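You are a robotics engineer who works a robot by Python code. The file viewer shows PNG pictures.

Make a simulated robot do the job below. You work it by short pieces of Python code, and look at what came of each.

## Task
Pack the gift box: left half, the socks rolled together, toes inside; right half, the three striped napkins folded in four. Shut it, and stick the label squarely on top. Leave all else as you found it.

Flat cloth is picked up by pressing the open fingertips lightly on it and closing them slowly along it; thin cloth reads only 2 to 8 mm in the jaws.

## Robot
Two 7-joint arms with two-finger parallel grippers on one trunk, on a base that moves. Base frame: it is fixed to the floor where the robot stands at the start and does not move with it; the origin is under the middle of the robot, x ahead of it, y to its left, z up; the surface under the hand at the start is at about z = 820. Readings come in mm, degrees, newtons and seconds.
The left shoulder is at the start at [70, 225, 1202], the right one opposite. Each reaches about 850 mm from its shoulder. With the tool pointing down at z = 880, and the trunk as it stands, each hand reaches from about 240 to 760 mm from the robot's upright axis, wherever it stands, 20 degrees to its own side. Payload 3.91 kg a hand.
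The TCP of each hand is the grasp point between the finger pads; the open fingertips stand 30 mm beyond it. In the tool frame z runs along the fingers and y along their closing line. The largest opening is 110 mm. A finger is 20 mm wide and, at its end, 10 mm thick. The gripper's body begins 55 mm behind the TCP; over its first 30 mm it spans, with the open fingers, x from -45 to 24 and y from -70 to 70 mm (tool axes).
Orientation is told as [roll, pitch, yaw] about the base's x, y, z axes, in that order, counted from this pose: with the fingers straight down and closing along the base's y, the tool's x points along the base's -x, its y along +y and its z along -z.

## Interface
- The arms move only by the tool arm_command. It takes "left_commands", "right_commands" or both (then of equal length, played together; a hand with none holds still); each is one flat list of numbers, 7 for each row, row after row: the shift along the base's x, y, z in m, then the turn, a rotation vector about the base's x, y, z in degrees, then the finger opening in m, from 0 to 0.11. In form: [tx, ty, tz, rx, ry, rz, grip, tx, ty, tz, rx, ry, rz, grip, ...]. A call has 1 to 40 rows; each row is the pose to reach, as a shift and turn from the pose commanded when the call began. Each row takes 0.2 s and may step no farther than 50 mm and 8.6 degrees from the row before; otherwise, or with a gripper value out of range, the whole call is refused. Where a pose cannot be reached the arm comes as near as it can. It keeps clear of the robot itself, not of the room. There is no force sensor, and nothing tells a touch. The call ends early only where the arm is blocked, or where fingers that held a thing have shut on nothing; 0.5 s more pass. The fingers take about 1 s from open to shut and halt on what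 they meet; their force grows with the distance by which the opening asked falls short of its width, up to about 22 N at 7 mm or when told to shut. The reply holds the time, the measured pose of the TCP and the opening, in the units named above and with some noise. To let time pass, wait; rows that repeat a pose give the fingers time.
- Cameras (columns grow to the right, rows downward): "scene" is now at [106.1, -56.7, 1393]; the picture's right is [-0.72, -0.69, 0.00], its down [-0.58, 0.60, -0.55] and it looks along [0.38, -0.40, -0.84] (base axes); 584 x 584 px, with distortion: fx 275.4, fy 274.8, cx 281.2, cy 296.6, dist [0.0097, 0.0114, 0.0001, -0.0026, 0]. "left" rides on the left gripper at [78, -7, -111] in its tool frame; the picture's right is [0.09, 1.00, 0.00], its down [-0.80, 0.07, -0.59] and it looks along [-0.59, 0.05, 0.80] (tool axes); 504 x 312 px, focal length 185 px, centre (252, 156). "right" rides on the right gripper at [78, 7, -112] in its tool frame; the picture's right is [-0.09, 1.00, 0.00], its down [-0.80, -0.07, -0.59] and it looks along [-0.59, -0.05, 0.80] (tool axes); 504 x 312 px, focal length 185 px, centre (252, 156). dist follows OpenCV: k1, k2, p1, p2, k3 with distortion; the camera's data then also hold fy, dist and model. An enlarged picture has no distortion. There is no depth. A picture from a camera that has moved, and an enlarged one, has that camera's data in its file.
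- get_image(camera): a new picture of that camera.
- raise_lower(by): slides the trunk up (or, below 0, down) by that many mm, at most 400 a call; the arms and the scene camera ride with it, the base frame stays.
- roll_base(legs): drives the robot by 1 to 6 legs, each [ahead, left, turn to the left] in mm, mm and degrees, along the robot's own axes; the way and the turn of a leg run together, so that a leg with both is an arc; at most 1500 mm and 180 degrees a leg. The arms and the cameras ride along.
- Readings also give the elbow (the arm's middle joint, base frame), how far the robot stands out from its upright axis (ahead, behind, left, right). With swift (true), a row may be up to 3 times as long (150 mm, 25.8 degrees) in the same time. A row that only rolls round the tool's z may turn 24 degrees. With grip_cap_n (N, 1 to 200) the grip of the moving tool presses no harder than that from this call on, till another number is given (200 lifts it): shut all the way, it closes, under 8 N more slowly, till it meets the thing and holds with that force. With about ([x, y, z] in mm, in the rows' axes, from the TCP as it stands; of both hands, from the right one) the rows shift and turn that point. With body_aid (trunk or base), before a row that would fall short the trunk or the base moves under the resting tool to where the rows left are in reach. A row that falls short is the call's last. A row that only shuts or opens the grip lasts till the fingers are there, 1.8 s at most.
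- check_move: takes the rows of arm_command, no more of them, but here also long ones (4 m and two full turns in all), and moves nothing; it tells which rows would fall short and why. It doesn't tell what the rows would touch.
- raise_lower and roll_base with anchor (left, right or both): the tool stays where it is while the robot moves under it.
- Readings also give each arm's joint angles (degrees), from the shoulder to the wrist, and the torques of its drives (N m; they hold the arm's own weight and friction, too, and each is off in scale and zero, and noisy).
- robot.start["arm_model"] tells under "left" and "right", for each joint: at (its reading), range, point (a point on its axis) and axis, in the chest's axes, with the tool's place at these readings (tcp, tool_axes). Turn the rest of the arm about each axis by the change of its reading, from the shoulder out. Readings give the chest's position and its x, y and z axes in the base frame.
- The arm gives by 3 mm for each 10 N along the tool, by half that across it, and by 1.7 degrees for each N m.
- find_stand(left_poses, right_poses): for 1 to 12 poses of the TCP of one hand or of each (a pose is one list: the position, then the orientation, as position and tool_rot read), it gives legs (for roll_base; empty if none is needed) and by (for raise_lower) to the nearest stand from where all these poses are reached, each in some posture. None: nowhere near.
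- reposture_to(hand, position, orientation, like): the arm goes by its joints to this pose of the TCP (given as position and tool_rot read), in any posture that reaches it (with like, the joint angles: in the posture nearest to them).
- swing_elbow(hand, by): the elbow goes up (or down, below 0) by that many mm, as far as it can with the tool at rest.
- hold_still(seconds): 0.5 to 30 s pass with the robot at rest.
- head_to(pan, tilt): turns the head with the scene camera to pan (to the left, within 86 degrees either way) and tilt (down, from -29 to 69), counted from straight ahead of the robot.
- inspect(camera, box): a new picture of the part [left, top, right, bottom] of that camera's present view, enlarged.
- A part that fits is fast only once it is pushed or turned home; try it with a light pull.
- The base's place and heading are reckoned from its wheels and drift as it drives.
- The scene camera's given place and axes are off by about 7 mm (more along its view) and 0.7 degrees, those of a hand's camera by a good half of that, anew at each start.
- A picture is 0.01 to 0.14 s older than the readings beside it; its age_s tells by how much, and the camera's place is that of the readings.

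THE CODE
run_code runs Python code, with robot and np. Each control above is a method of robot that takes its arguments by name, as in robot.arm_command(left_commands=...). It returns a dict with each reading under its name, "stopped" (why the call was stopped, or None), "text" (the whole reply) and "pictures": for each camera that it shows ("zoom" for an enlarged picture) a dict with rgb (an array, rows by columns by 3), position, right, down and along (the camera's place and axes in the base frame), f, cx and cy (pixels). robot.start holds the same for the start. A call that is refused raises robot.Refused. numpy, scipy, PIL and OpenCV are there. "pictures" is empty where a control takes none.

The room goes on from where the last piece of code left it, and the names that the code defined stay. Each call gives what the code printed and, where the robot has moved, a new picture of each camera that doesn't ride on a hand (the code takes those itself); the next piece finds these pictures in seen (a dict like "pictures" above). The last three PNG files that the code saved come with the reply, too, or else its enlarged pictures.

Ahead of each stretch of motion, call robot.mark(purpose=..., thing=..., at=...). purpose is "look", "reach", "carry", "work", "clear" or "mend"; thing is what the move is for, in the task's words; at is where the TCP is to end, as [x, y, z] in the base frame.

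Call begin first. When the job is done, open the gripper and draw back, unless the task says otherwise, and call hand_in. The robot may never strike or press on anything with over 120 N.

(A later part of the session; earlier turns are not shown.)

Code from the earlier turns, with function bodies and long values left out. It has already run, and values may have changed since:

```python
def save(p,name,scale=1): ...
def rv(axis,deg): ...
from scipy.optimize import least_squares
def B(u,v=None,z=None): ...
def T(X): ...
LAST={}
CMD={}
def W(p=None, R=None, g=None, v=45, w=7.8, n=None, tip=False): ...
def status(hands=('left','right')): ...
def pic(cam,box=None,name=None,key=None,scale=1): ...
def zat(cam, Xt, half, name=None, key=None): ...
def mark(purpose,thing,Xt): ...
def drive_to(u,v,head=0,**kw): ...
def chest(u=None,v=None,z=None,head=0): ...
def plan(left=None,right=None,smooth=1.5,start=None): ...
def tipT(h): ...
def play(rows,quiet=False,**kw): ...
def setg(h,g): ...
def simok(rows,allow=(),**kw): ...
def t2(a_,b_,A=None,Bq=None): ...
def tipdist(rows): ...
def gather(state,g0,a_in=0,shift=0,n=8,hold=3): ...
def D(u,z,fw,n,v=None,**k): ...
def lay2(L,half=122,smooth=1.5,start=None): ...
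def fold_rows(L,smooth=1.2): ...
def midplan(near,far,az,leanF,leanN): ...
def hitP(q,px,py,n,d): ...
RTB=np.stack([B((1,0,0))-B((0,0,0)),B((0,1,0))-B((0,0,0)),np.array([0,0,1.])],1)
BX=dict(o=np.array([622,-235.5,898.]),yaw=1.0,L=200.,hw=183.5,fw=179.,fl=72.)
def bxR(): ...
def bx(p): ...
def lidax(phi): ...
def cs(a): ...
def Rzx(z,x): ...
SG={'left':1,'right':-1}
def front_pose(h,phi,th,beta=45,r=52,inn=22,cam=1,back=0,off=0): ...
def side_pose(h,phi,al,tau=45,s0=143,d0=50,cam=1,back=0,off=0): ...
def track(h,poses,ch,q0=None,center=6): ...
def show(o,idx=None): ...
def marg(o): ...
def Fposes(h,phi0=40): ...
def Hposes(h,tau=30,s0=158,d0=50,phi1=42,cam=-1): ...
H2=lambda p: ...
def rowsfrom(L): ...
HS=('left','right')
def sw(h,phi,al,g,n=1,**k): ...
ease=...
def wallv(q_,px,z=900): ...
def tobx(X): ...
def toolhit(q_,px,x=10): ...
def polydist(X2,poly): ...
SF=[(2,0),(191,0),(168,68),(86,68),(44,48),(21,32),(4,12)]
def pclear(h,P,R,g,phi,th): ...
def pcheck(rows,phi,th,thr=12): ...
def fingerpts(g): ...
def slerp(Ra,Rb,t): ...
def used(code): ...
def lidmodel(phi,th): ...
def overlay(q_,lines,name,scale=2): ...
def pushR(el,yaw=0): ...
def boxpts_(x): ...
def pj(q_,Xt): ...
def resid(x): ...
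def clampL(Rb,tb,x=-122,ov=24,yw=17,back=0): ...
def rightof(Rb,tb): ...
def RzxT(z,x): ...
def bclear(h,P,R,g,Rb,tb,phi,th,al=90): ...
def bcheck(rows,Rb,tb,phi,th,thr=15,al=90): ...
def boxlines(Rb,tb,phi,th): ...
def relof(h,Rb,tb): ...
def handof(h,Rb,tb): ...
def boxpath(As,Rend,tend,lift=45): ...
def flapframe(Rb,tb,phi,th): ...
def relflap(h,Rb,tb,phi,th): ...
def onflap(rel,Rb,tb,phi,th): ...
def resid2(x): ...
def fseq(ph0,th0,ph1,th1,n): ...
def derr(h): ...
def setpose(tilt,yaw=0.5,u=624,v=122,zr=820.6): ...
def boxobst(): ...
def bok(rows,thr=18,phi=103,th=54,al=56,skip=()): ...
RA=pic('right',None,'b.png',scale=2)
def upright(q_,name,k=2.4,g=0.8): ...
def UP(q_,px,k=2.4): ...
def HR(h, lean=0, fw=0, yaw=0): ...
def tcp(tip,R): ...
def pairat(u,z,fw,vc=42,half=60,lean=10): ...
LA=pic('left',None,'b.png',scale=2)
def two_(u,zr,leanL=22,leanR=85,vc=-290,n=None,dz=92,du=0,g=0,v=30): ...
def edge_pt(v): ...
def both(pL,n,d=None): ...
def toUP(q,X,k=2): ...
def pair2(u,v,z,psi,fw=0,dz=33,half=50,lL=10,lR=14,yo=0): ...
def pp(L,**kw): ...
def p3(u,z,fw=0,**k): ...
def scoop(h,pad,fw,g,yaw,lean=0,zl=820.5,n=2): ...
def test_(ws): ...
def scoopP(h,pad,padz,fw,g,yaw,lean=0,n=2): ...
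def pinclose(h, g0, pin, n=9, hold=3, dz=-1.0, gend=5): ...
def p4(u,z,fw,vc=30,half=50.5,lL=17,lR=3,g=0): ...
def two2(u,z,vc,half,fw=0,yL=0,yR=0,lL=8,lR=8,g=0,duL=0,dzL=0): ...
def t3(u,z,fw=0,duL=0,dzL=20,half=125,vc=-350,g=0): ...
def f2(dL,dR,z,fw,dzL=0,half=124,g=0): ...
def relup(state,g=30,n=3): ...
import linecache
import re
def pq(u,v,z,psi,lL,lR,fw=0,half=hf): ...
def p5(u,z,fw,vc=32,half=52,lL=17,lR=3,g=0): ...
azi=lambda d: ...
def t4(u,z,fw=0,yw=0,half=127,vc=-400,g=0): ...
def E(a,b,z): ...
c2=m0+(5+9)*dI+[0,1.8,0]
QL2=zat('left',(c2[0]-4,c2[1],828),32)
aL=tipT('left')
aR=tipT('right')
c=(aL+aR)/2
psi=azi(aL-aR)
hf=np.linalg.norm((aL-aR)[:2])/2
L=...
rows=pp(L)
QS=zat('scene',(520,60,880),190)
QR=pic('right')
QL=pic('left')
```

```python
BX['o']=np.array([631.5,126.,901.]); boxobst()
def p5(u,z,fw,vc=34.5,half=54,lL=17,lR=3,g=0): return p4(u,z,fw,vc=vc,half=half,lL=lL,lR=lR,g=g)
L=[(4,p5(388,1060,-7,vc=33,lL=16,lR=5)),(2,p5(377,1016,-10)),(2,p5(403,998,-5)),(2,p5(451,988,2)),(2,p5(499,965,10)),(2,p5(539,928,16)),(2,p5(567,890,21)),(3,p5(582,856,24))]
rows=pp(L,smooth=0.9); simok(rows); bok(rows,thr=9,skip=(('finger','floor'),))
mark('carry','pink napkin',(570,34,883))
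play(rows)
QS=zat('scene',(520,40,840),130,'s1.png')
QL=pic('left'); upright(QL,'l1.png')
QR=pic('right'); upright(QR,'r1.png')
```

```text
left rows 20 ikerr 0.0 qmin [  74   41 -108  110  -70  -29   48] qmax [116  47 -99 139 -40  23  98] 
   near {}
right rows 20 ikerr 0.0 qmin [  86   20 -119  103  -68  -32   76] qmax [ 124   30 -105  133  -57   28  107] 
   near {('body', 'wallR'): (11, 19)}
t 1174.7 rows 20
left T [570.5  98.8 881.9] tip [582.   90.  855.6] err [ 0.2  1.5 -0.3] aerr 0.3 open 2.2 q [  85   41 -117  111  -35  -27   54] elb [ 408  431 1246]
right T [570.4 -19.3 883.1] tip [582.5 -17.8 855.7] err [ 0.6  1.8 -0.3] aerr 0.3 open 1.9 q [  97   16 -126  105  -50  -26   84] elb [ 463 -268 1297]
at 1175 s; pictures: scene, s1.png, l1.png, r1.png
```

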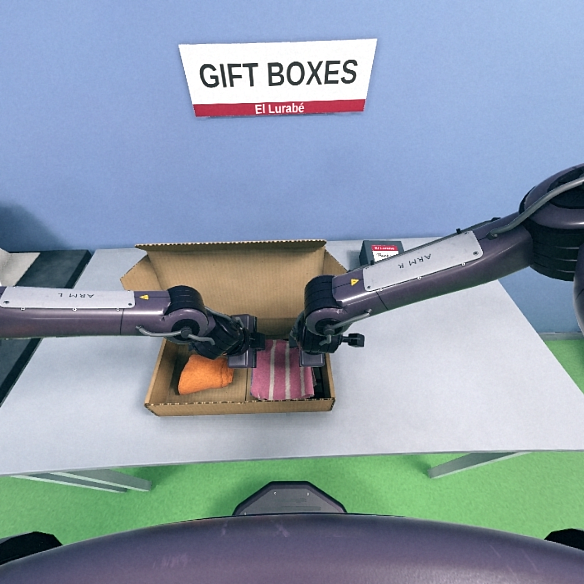

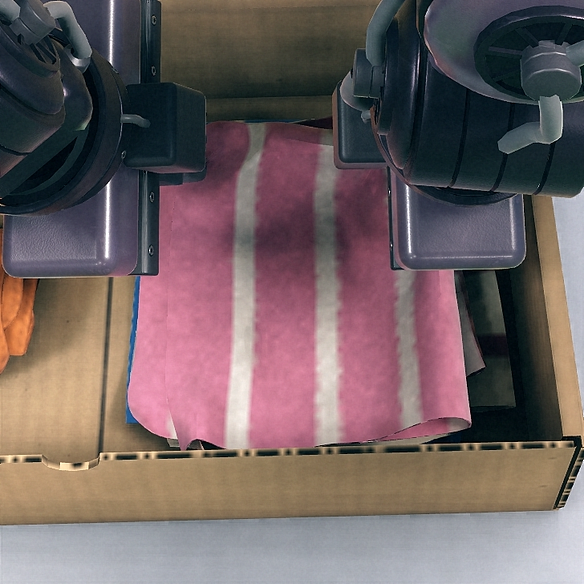

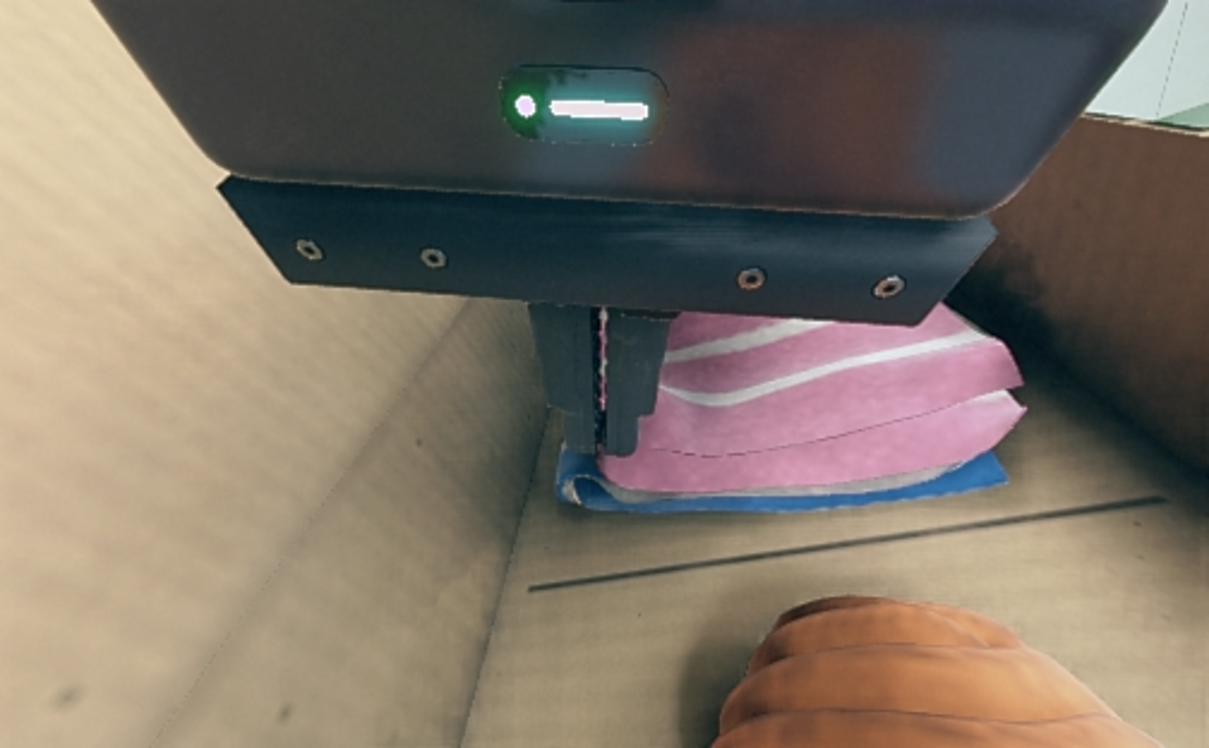

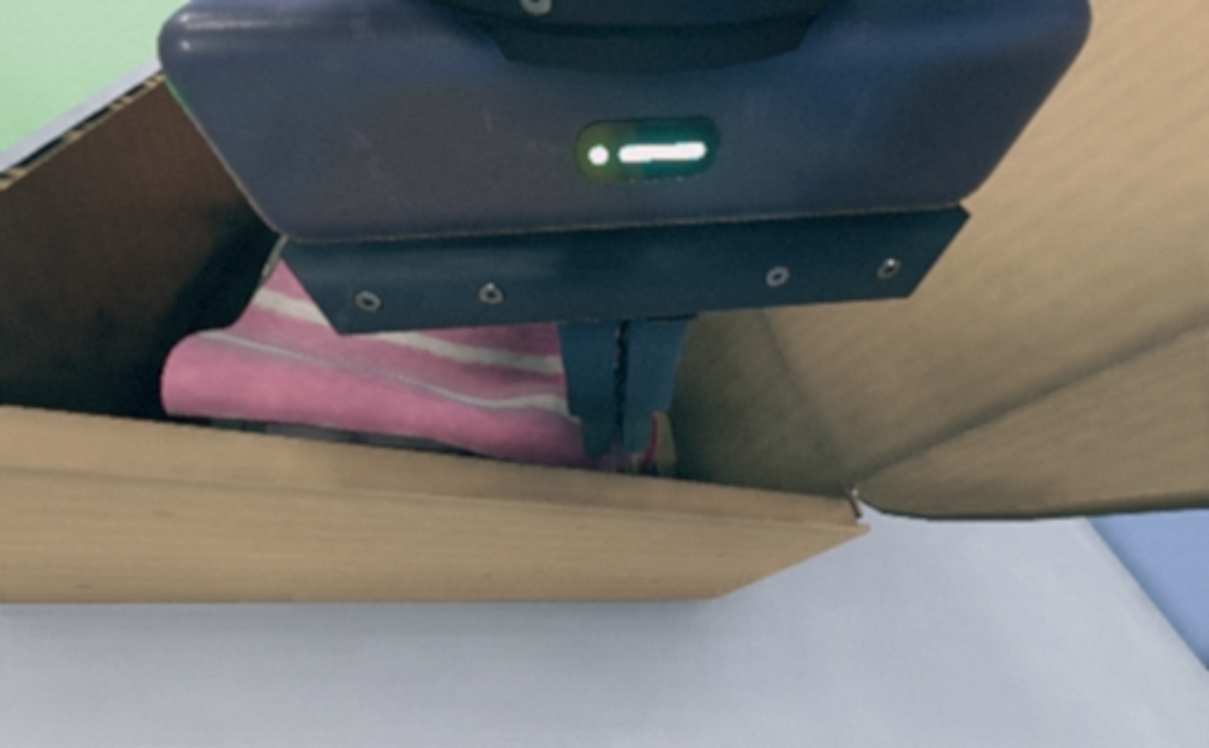

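```python
mark('clear','pink napkin',(450,34,1030))
r1=pp([(3,p5(586,861,24,g=30)),(1,p5(586,864,24,g=30)),(3,p5(574,900,21,g=32)),(3,p5(530,955,12,half=60,g=34)),(3,p5(450,1000,0,half=105,lL=12,lR=8,g=34))],smooth=0.8)
simok(r1); bok(r1,thr=8,skip=(('finger','floor'),)); play(r1)
QS=zat('scene',(530,40,840),120); save(QS,'s1.png',2)
QL=pic('left'); upright(QL,'l1.png')
QR=pic('right'); upright(QR,'r1.png')
```

```text
left rows 14 ikerr 0.0 qmin [  77   41 -113  110  -73  -28   50] qmax [102  52 -94 132 -37   7  81] 
   near {('finger', 'wallB'): (18, 3)}
right rows 14 ikerr 0.0 qmin [  87   19 -123  104  -71  -31   76] qmax [ 110   42 -107  131  -52    9   88] 
   near {('finger', 'wallB'): (19, 3), ('body', 'wallR'): (11, 0)}
t 1178.7 rows 14
left T [ 450.2  146.3 1028.6] tip [450.3 140.1 999.3] err [ 0.2  0.6 -0.7] aerr 0.2 open 33.8 q [ 107   52 -105  133  -70    8   82] elb [ 363  474 1328]
right T [ 450.   -73.3 1029.3] tip [450.2 -69.2 999.6] err [ 0.   1.4 -0.4] aerr 0.4 open 33.8 q [ 114   41 -111  131  -66    9   90] elb [ 392 -382 1365]
at 1179 s; pictures: scene, s1.png, l1.png, r1.png
```

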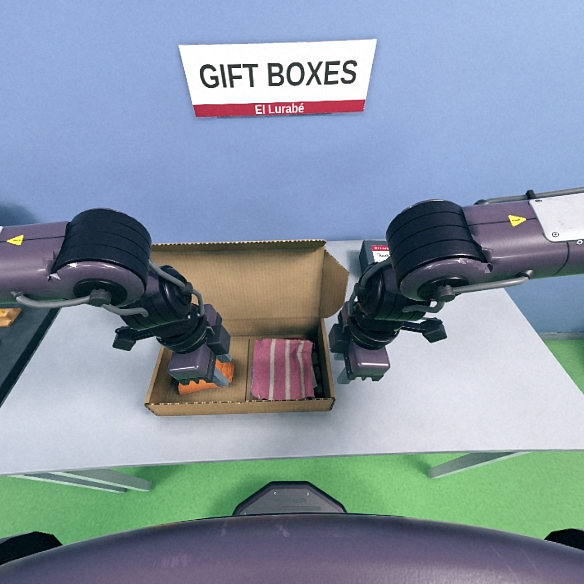

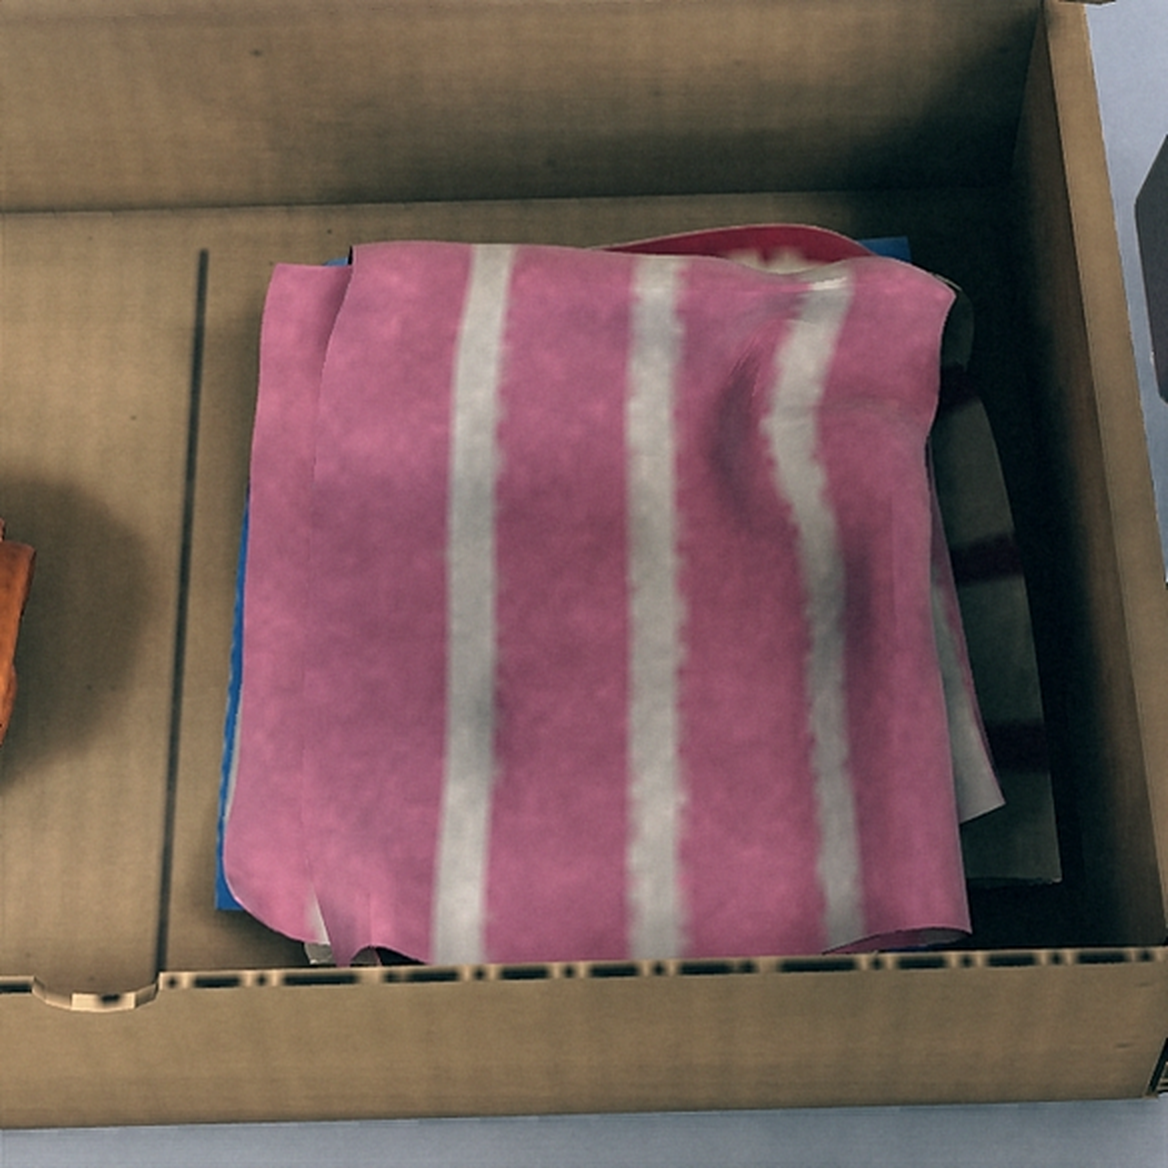

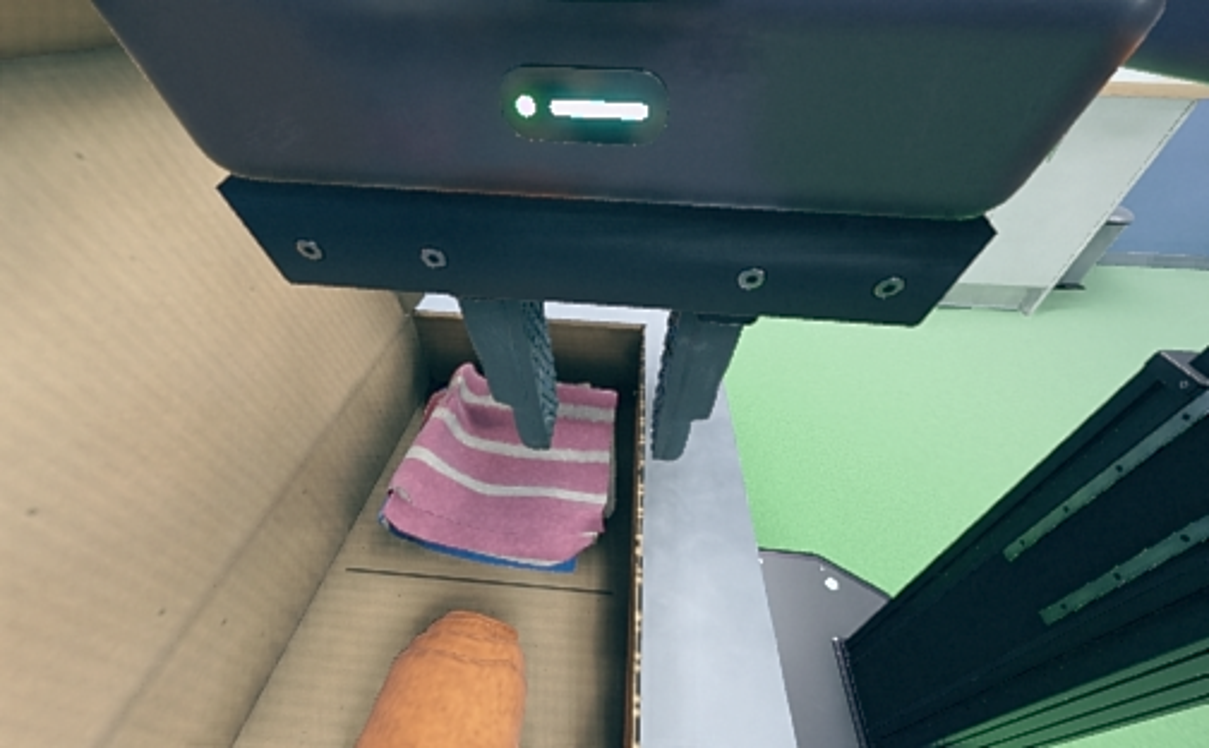

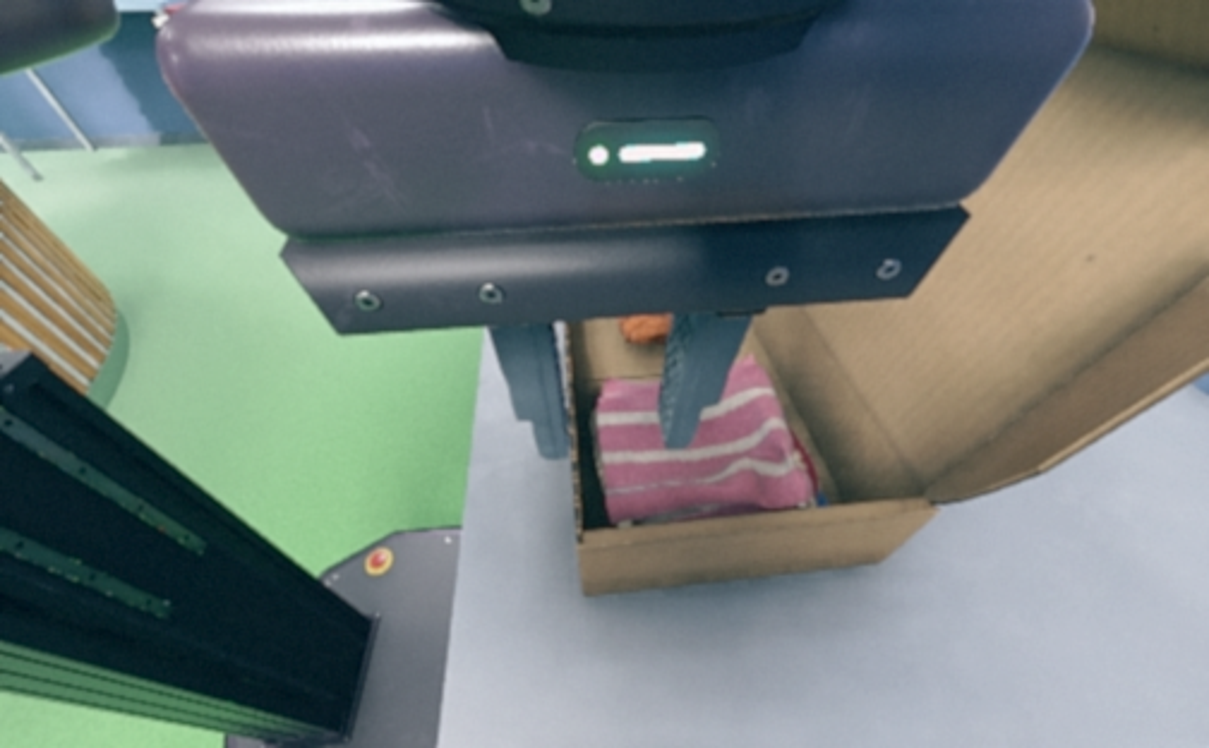

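```python
print(BX)
q=zat('scene',(620,130,980),300); save(q,'s1.png',2)
print(t2(UP(QL,(465,364)),H2((953,290)),QL,QS))
```

```text
{'o': array([631.5, 126. , 901. ]), 'yaw': 0.8, 'L': 198.8, 'hw': 182.7, 'fw': 178.0, 'fl': 72.0}
(array([584.2, -39.2, 865.3]), [1.2, 1.2])
at 1179 s; pictures: s1.png
```

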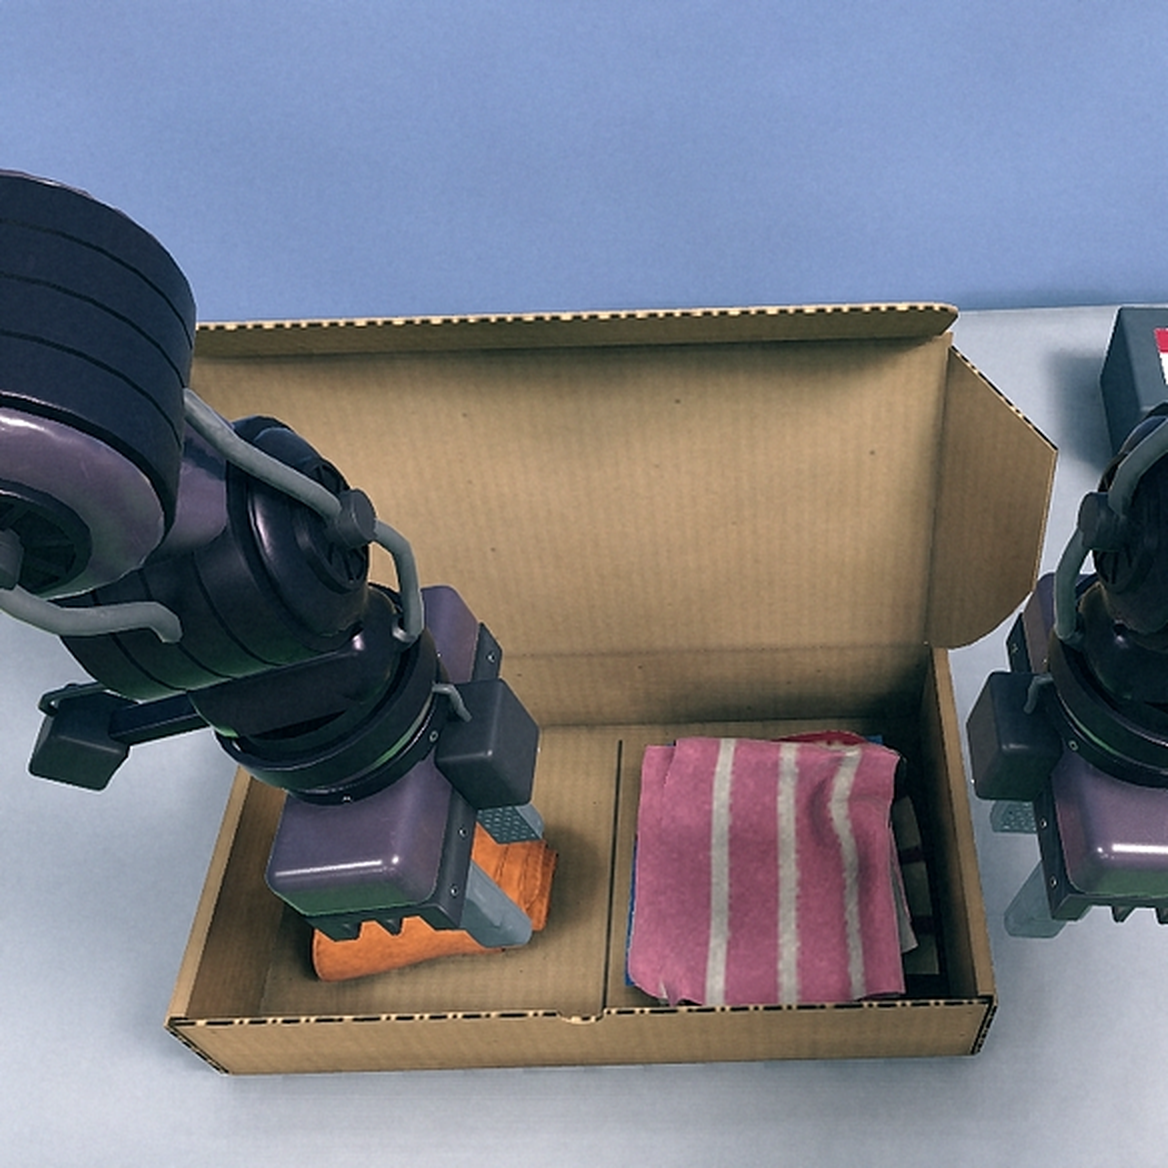

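```python
ks=sorted([k for k in linecache.cache if k.startswith('code')],key=lambda k:int(k[4:]))
print(SF)
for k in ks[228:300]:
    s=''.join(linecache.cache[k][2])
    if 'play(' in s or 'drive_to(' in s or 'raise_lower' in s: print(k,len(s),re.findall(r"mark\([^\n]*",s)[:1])
```

```text
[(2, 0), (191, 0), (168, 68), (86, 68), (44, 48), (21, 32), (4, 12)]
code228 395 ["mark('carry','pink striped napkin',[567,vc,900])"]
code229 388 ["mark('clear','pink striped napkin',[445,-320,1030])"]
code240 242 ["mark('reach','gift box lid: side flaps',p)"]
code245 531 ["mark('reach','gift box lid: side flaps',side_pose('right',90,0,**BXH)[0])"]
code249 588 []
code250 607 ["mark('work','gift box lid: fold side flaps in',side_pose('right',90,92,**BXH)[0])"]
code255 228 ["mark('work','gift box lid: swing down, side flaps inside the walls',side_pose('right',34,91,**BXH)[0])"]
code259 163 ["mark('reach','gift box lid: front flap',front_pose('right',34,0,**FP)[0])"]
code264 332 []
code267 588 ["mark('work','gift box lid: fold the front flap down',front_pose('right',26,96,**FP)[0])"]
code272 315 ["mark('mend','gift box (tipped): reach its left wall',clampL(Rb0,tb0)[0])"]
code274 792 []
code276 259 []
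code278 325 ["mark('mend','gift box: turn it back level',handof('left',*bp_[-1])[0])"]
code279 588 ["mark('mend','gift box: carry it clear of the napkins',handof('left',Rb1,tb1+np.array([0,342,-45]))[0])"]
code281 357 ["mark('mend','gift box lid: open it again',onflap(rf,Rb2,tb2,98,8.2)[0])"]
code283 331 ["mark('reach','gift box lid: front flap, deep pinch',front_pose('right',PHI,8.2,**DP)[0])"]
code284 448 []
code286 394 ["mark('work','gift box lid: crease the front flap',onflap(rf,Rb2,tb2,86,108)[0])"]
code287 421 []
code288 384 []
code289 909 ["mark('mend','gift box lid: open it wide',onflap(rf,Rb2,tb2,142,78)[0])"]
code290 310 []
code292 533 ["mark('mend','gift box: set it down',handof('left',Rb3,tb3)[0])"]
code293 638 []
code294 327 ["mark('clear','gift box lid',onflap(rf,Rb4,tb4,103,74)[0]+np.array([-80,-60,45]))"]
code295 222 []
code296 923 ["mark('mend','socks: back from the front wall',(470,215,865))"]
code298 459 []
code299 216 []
at 1179 s; pictures: none, as the robot has not moved
```

```python
def HB(h,lean,fw,yaw=0): return HR(h,lean,fw,yaw+BX['yaw'])
def sq(h,phi,al,fw,lean=45,s0=150,d0=42,out=0):
    # closed fingertips against the side flap's outer face -> TCP (table frame), R
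    R=HB(h,lean,fw); Rt=bxR().T@RTB.T@R
    s,n=lidax(phi);o=np.array([0,SG[h],0.]);c,si=cs(al);d=c*o+si*n;m=-si*o+c*n
    Pc=s0*s+d0*d+183*o-1.5*m
    pts=np.array([(x,y,30) for x in(-9.5,9.5) for y in(-10,10)])@Rt.T
    cen=np.array([-9.5,0,30])@Rt.T
    p=Pc-cen; p=p-m*((pts-cen)@m).max()+out*o
    return bx(p),R
def fp(h,phi,th,fw=14,lean=15,r=50,v=0,off=0,yaw=0):
    # closed fingertips on the front flap's outer face
    R=HB(h,lean,fw,yaw); Rt=bxR().T@RTB.T@R
    s,n=lidax(phi);c,si=cs(th);f=c*s+si*n;m=-si*s+c*n
    Pc=BX['L']*s+r*f+np.array([0,v,0.])-(1.5+off)*m
    far=np.sign(Rt[0,1])
    cen=np.array([0,far*8,27.])@Rt.T
    pts=np.array([(x,y,27.) for x in(-9.5,9.5) for y in(-8,8)])@Rt.T
    p=Pc-cen; p=p-m*(((pts-cen)@m).max()+3)
    return bx(p),R
def bs(h,lean=25,fw=0,z=-18,gap=0,v=0):
    R=HB(h,lean,fw); Rt=bxR().T@RTB.T@R
    tip=np.array([1.5+11.2+gap,v,z]); return bx(tip-30*Rt[:,2]),R
def seq(h,keys,n=6):
    out=[]
    for (p0,R0_),(p1,R1) in zip(keys[:-1],keys[1:]):
        out+=[(p0+(p1-p0)*t,slerp(R0_,R1,t)) for t in np.linspace(0,1,n+1)[1:]]
    return out
cz=T(LAST['chest position'])[2]; print(cz)
for bu in (20,45,70):
    ch=chest(bu,126,cz); sh=np.array([bu-100.1,126-23.6,0])
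    for h in HS:
        k1=[(T(CMD[h][0])+sh,CMD[h][1]),sq(h,103,56,12,out=25),sq(h,103,92,12),sq(h,65,92,22),sq(h,24,92,30)]
        o=track(h,seq(h,k1),ch); print(bu,h,'side',*marg(o),o[11][0].round().astype(int),o[-1][0].round().astype(int))
        o2=track(h,seq(h,[k1[-1],(fp(h,25,54)[0]+[0,0,60],fp(h,25,54)[1]),fp(h,25,54),fp(h,24,105),fp(h,16,103)]),ch,o[-1][0]); print('   push',*marg(o2),o2[11][0].round().astype(int),o2[-1][0].round().astype(int))
        o3=track(h,seq(h,[k1[-1],(bs(h)[0]+[0,0,90],bs(h)[1]),bs(h)]),ch,o[-1][0]); print('   back',*marg(o3),o3[-1][0].round().astype(int))
```

```text
1275.2
20 left side [ 64  67  41  18  18  71 103] 0.0 16.0 [ 91  54 -94  78 -55  37  31] [ 57  80 -89 113 -20  14  16]
   push [65 50 40 12 13 91 74] 0.0 18.0 [ 100   27 -107  125  -61  -16   95] [  84   28 -104  115  -60  -24   80]
   back [ 81  30  44  33  16  91 127] 0.0 21.0 [  82    7 -103   42  -58   24   42]
20 right side [58 67 35 19 20 67 98] 0.0 18.0 [ 92  52 -96  74 -56  39  28] [ 57  80 -88 111 -21  17  14]
   push [66 53 40 12 13 92 77] 0.0 18.0 [  99   30 -107  127  -61  -16   91] [  83   31 -103  116  -60  -23   76]
   back [ 81  30  43  36  16  89 129] 0.0 21.0 [  82    7 -104   41  -58   26   40]
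45 left side [ 64  63  41  17  18  73 103] 0.0 13.0 [ 90  59 -93  85 -54  34  33] [ 55  84 -90 118 -18  13  15]
   push [63 48 39  7 12 89 68] 0.0 20.0 [ 101   25 -108  130  -62  -17  100] [  85   28 -105  120  -61  -26   84]
   back [ 82  36  46  29  17  96 123] 0.0 18.0 [  81   13 -101   55  -57   18   46]
45 right side [58 64 36 18 20 70 98] 0.0 15.0 [ 91  57 -94  82 -55  37  30] [ 56  83 -90 115 -19  16  14]
   push [65 52 40  7 12 89 72] 0.0 20.0 [ 100   29 -107  131  -62  -18   96] [  83   31 -104  121  -60  -26   80]
   back [ 82  36  46  31  17  94 125] 0.0 18.0 [  82   13 -101   54  -58   20   44]
70 left side [ 64  59  41  16  17  76 102] 0.0 11.0 [ 89  63 -91  92 -54  32  35] [ 54  88 -91 122 -16  12  13]
   push [62 46 38  3 11 87 63] 0.0 23.0 [ 102   23 -109  133  -62  -19  105] [  85   27 -106  123  -61  -28   89]
   back [ 83  41  48  24  17  99 119] 0.0 16.0 [ 81  18 -99  64 -57  14  49]
70 right side [58 60 36 17 20 73 97] 0.0 13.0 [ 90  62 -93  89 -54  35  32] [ 55  87 -91 119 -17  15  12]
   push [63 50 39  3 11 87 66] 0.0 22.0 [ 101   27 -108  135  -62  -19  101] [  84   30 -105  124  -61  -28   84]
   back [ 83  41  47  26  17  98 121] 0.0 16.0 [  81   18 -100   64  -57   15   47]
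at 1179 s; pictures: none, as the robot has not moved
```

```python
mark('reach','gift box lid: side flaps',(385,137,1030))
drive_to(35,124,0); setg('left',34); setg('right',34); status()
SA=zat('scene',(600,126,960),290)
overlay(SA,boxlines(bxR(),BX['o'],103,54),'s2.png')
```

```text
base [ 36.4 125.7   0. ] 0.0 None [410.0, 260.0, 520.0, 480.0]
left T [ 384.6  249.  1028.9] tip [384.6 242.7 999.6] err [0. 0. 0.] aerr 0.0 open 33.8 q [ 107   52 -105  133  -70    8   82] elb [ 298  576 1327]
right T [ 384.5   28.8 1029.9] tip [ 384.5   32.9 1000.2] err [0. 0. 0.] aerr 0.0 open 33.8 q [ 114   41 -111  131  -66   10   90] elb [ 326 -282 1365]
at 1181 s; pictures: scene, s2.png
```

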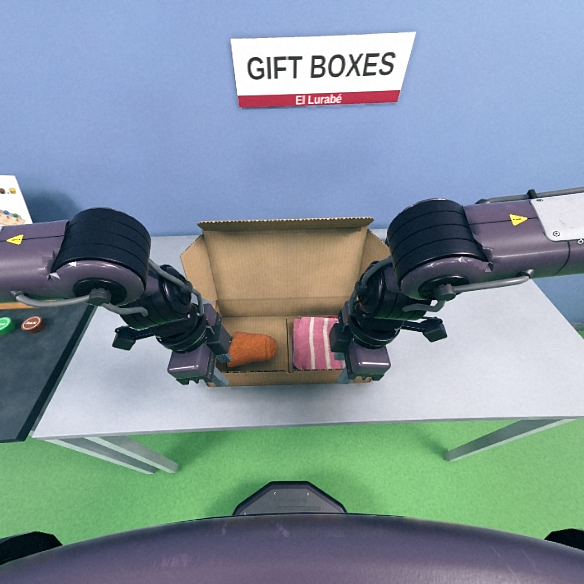

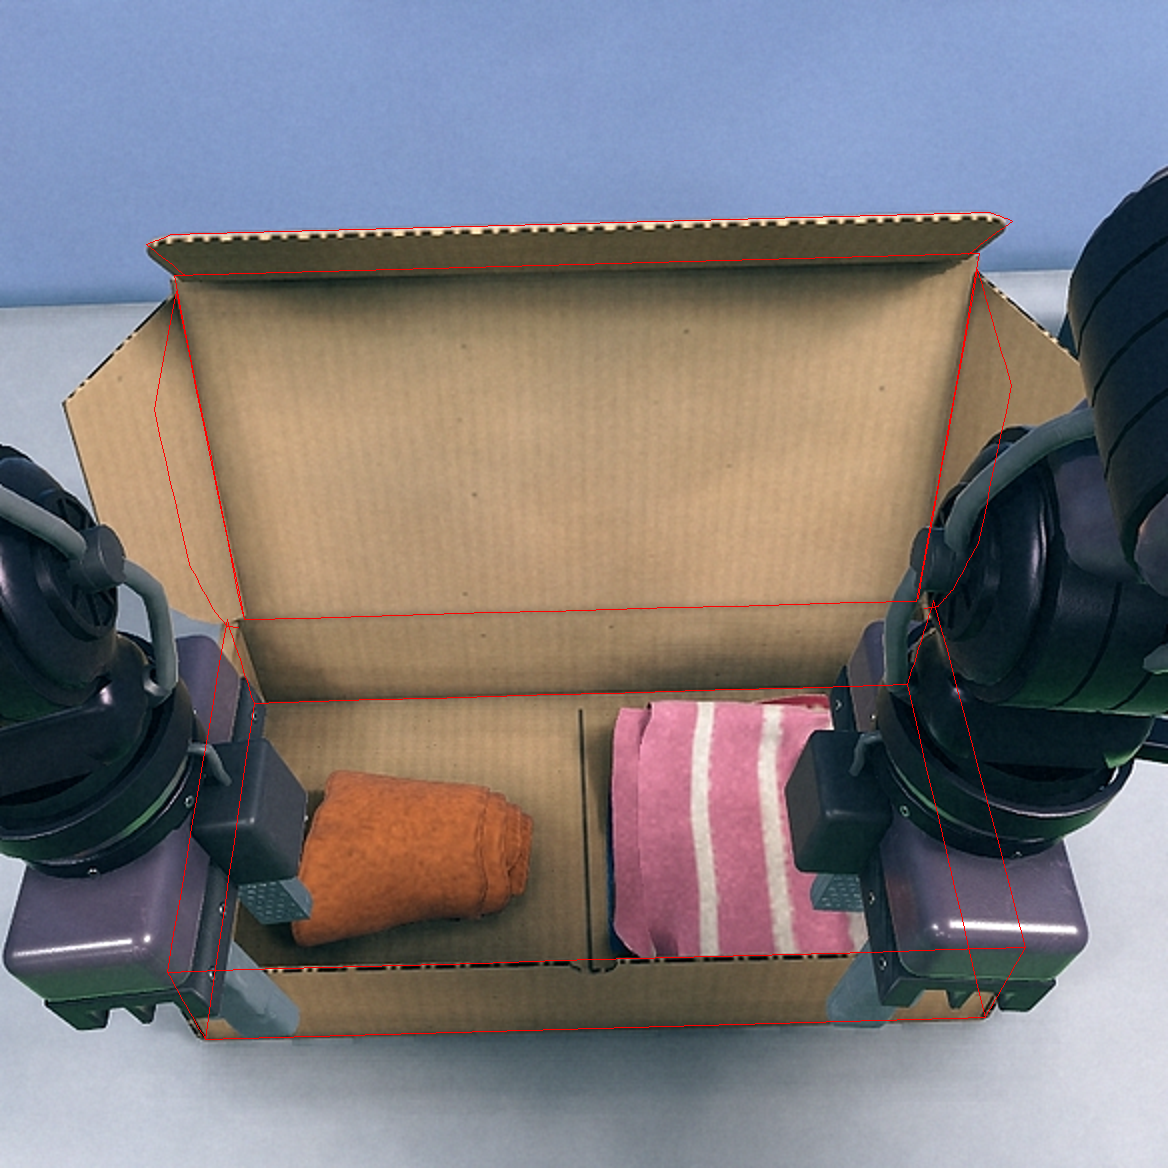

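```python
ap={h:sq(h,103,56,12,out=22) for h in HS}
def viaS(h): 
    p,R=ap[h]; p0=T(CMD[h][0]); return W(np.array([0.55*p0[0]+0.45*p[0]-10,p[1]+SG[h]*0,0.5*(p0[2]+p[2])]),slerp(CMD[h][1],R,0.55),12,n=6)
rows=plan([viaS('left'),W(*ap['left'],0,n=5)],[viaS('right'),W(*ap['right'],0,n=5)])
simok(rows); bok(rows,thr=14)
mark('reach','gift box lid: side flaps',ap['right'][0])
play(rows); setg('left',0); setg('right',0)
def boxl2(phi,th,al,o=None,yaw=None):
    o=BX['o'] if o is None else o; Rb=bxR() if yaw is None else rv((0,0,1),yaw)
    L_=boxlines(Rb,o,phi,th); s,n=lidax(phi)
    for idx,sg,a in((2,1,al[0]),(4,-1,al[1])):
        e=np.array([0,sg,0.]); c,si=cs(a); d=c*e+si*n
        L_[idx]=[B(Rb@(x*s+y*d+183*e)+o) for x,y in SF]
    return L_
SA=zat('scene',(600,126,960),290); overlay(SA,boxl2(103,54,(56,56)),'s2.png')
LA=pic('left'); overlay(LA,boxl2(103,54,(56,56)),'l1.png')
RA=pic('right'); overlay(RA,boxl2(103,54,(56,56)),'r1.png')
```

```text
left rows 13 ikerr 0.0 qmin [  95   54 -107   75  -69    8   26] qmax [ 108   76 -100  132  -56   42   79] 
   near {}
right rows 13 ikerr 0.0 qmin [  96   44 -113   70  -66   10   23] qmax [ 113   74 -103  131  -56   46   86] 
   near {}
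('left', 10, {('finger', 'sideL'): 12})
('left', 11, {('finger', 'sideL'): 13})
('right', 10, {('finger', 'sideR'): 12})
('right', 11, {('finger', 'sideR'): 12})
Traceback (most recent call last):
  File "code480", line 5, in <module>
    simok(rows); bok(rows,thr=14)
                 ~~~^^^^^^^^^^^^^
  File "code306", line 8, in bok
    if bad: print(*bad[:10],sep='\n'); raise RuntimeError('box clearance')
                                       ^^^^^^^^^^^^^^^^^^^^^^^^^^^^^^^^^^^
RuntimeError: box clearance
at 1181 s; pictures: scene
```

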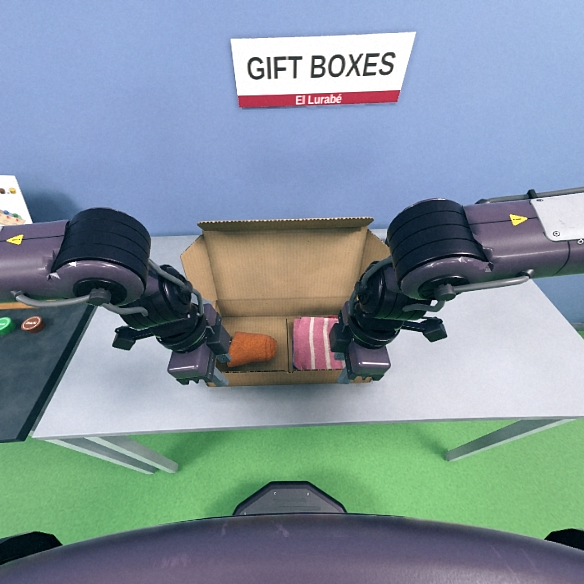

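```python
ap={h:sq(h,103,56,12,out=28) for h in HS}
rows=plan([viaS('left'),W(*ap['left'],0,n=5)],[viaS('right'),W(*ap['right'],0,n=5)])
simok(rows); bok(rows,thr=14)
mark('reach','gift box lid: side flaps',ap['right'][0])
play(rows); setg('left',0); setg('right',0)
def boxl2(phi,th,al,o=None,yaw=None):
    o=BX['o'] if o is None else o; Rb=bxR() if yaw is None else rv((0,0,1),yaw)
    L_=boxlines(Rb,o,phi,th); s,n=lidax(phi)
    for idx,sg,a in((2,1,al[0]),(4,-1,al[1])):
        e=np.array([0,sg,0.]); c,si=cs(a); d=c*e+si*n
        L_[idx]=[B(Rb@(x*s+y*d+183*e)+o) for x,y in SF]
    return L_
SA=zat('scene',(600,126,960),290); overlay(SA,boxl2(103,54,(56,56)),'s2.png')
LA=pic('left'); overlay(LA,boxl2(103,54,(56,56)),'l1.png')
RA=pic('right'); overlay(RA,boxl2(103,54,(56,56)),'r1.png')
```

```text
left rows 13 ikerr 0.0 qmin [  95   54 -107   74  -69    8   25] qmax [ 108   76 -100  132  -56   43   79] 
   near {}
right rows 13 ikerr 0.0 qmin [  96   44 -113   70  -66   10   22] qmax [ 113   75 -103  131  -57   46   86] 
   near {}
t 1184.2 rows 13
left T [ 629.1  394.5 1067.6] tip [ 633.8  373.4 1046.8] err [ 1.   0.6 -0.7] aerr 0.2 open 0.0 q [ 100   58 -107   76  -52   44   28] elb [ 278  596 1298]
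right T [ 636.1 -141.8 1068. ] tip [ 640.1 -120.5 1047.2] err [ 0.5  0.1 -0.3] aerr 0.1 open 0.0 q [ 104   55 -115   74  -47   49   30] elb [ 287 -336 1312]
at 1184 s; pictures: scene, s2.png, l1.png, r1.png
```

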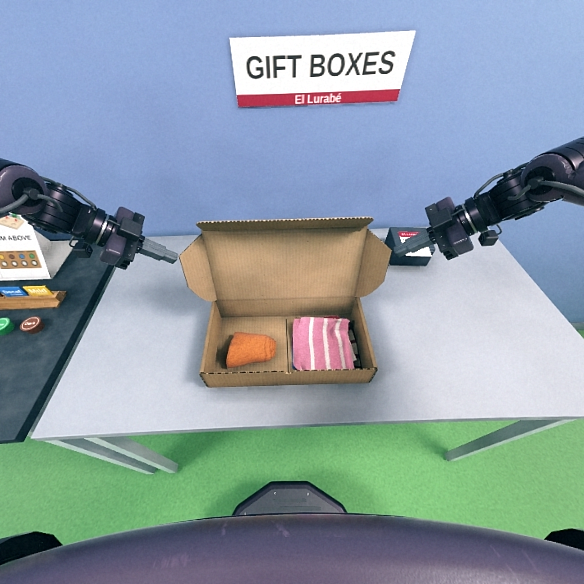

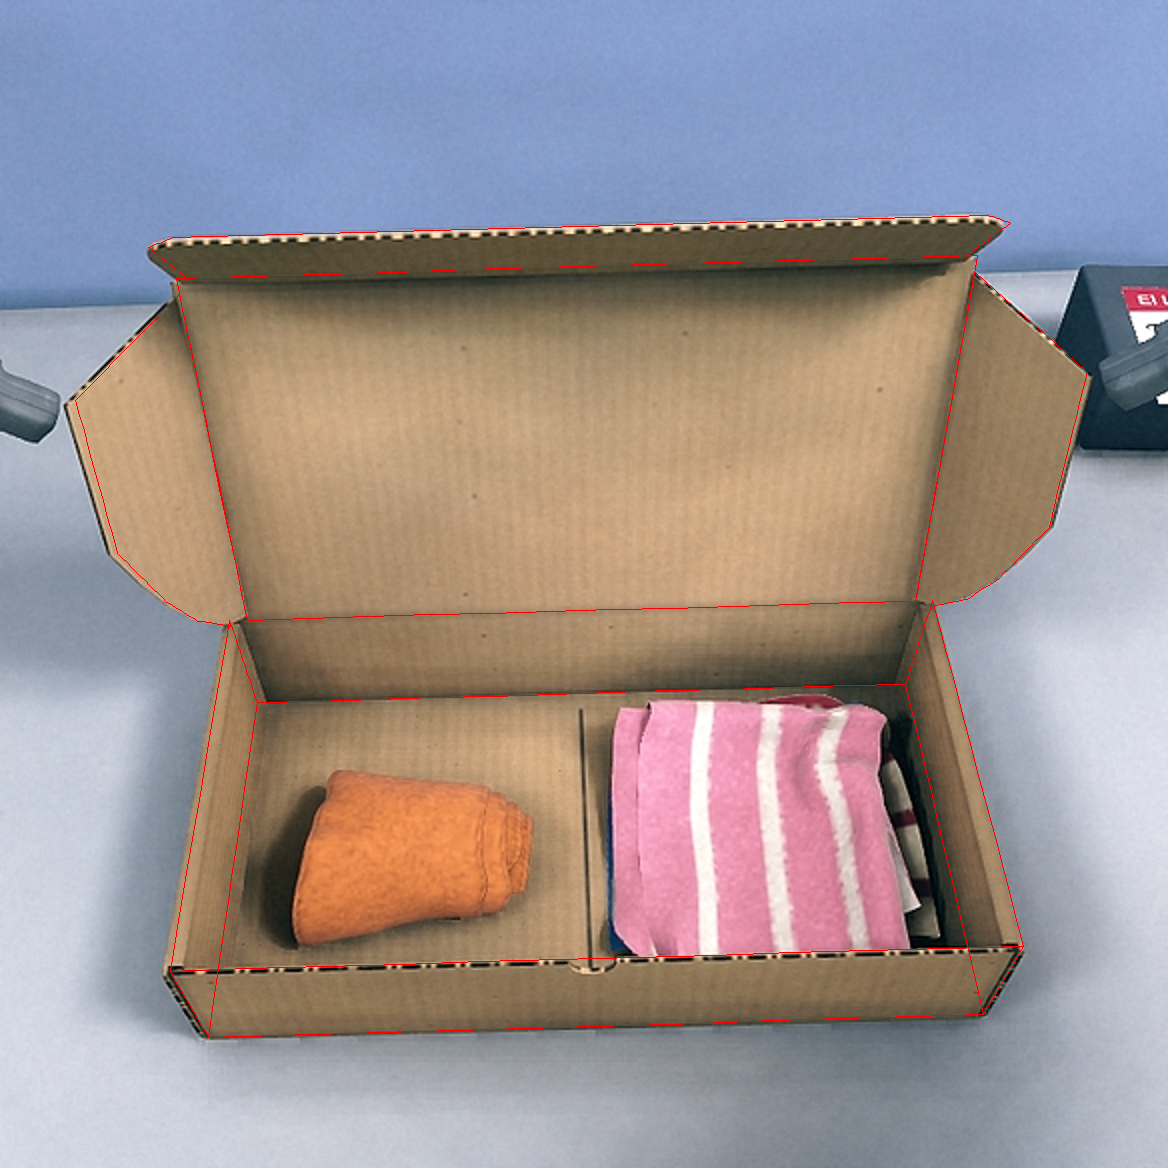

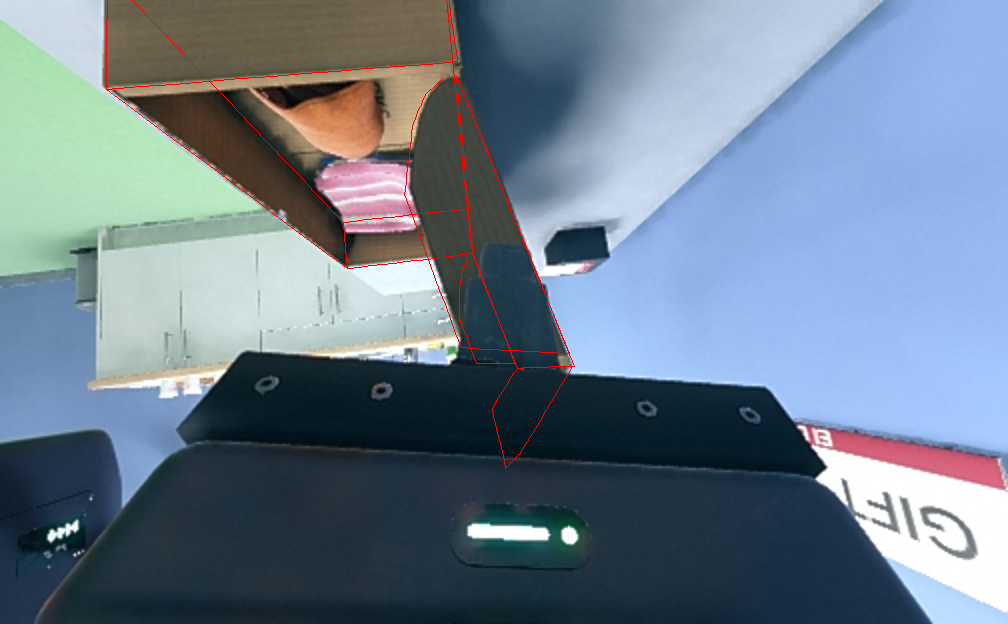

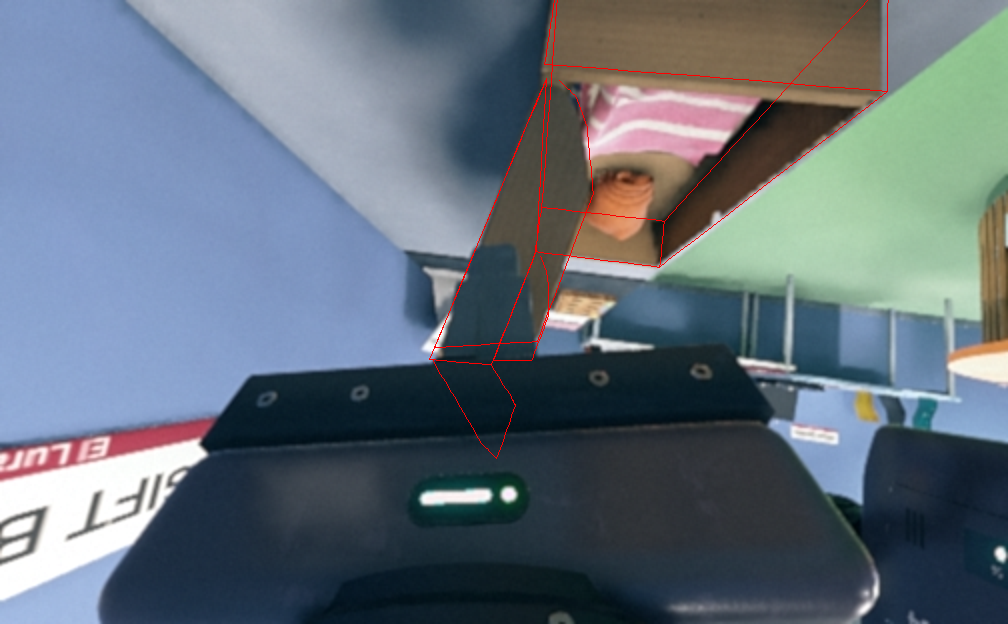

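```python
OBS=[(SA,'ftL',(166,969)),(SA,'ftR',(1021,945)),(SA,'fbL',(204,1037)),(SA,'fbR',(984,1014)),(SA,'hL',(245,619)),(SA,'hR',(916,601)),(SA,'cL',(175,283)),(SA,'cR',(976,258)),
     (LA,'ftL',(106,90)),(LA,'btL',(458,66)),(LA,'ftR',(347,266)),(RA,'ftR',(885,91)),(RA,'btR',(543,66)),(RA,'ftL',(661,267))]
LINES=[]
def fitbox(phi=103,th=54,fix=()):
    def r_(y):
        return np.r_[resid(np.r_[0,0,y[0],y[1],y[2],901,y[3],y[4]]),0.02*(y[3]-phi),0.02*(y[4]-th)]
    sol=least_squares(r_,[BX['yaw'],BX['o'][0],BX['o'][1],phi,th],loss='soft_l1'); print('yaw,u,v,phi,th',sol.x.round(1),'res',np.abs(sol.fun).round(1).tolist()); return sol.x
y=fitbox(); BX['yaw']=float(y[0]); BX['o']=np.array([y[1],y[2],901.]); boxobst()
a=np.clip(ease(9),0,1)
keys=[(103,54,12,14),(103,54,12,3)]+[(103-4*t,54+38*t,12,0) for t in a]
rows=rowsfrom({h:[sq(h,p,al,fw,out=o_)+(0,) for p,al,fw,o_ in keys] for h in HS})
simok(rows)
mark('work','gift box lid: fold side flaps in',sq('right',99,92,12)[0])
play(rows)
def look3(phi,th,al,c=(560,126,950),half=270):
    global SA,LA,RA
    SA=zat('scene',c,half); overlay(SA,boxl2(phi,th,al),'s2.png')
    LA=pic('left'); overlay(LA,boxl2(phi,th,al),'l1.png')
    RA=pic('right'); overlay(RA,boxl2(phi,th,al),'r1.png')
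    print('derr',derr('left'),derr('right'))
look3(99,54,(92,92))
```

```text
yaw,u,v,phi,th [  0.8 631.4 126.5 102.1  54. ] res [1.4, 0.5, 0.6, 0.2, 1.6, 0.3, 1.0, 0.4, 0.4, 0.5, 1.1, 0.2, 0.9, 1.1, 0.9, 0.0, 0.3, 1.5, 1.0, 4.0, 0.3, 3.8, 0.3, 0.2, 1.1, 1.4, 3.4, 0.6, 0.0, 0.0]
left rows 11 ikerr 0.0 qmin [  92   57 -104   77  -53   34   29] qmax [ 98  60 -94  87 -52  43  34] 
   near {}
right rows 11 ikerr 0.0 qmin [  93   54 -111   74  -53   37   30] qmax [102  57 -97  83 -48  47  32] 
   near {}
t 1186.8 rows 11
left T [ 607.8  340.  1069.4] tip [ 612.6  319.  1048.6] err [ 0.6  2.6 -0.5] aerr 0.3 open 0.0 q [  97   60 -101   88  -49   36   36] elb [ 271  601 1291]
right T [ 614.6  -86.3 1069.8] tip [ 618.7  -65.  1049. ] err [ 1.2 -1.2 -0.1] aerr 0.2 open 0.0 q [ 103   57 -111   86  -44   40   38] elb [ 279 -342 1308]
derr [ 0.26 -0.03  0.11] [-0.16 -0.01 -0.04]
at 1187 s; pictures: scene, s2.png, l1.png, r1.png
```

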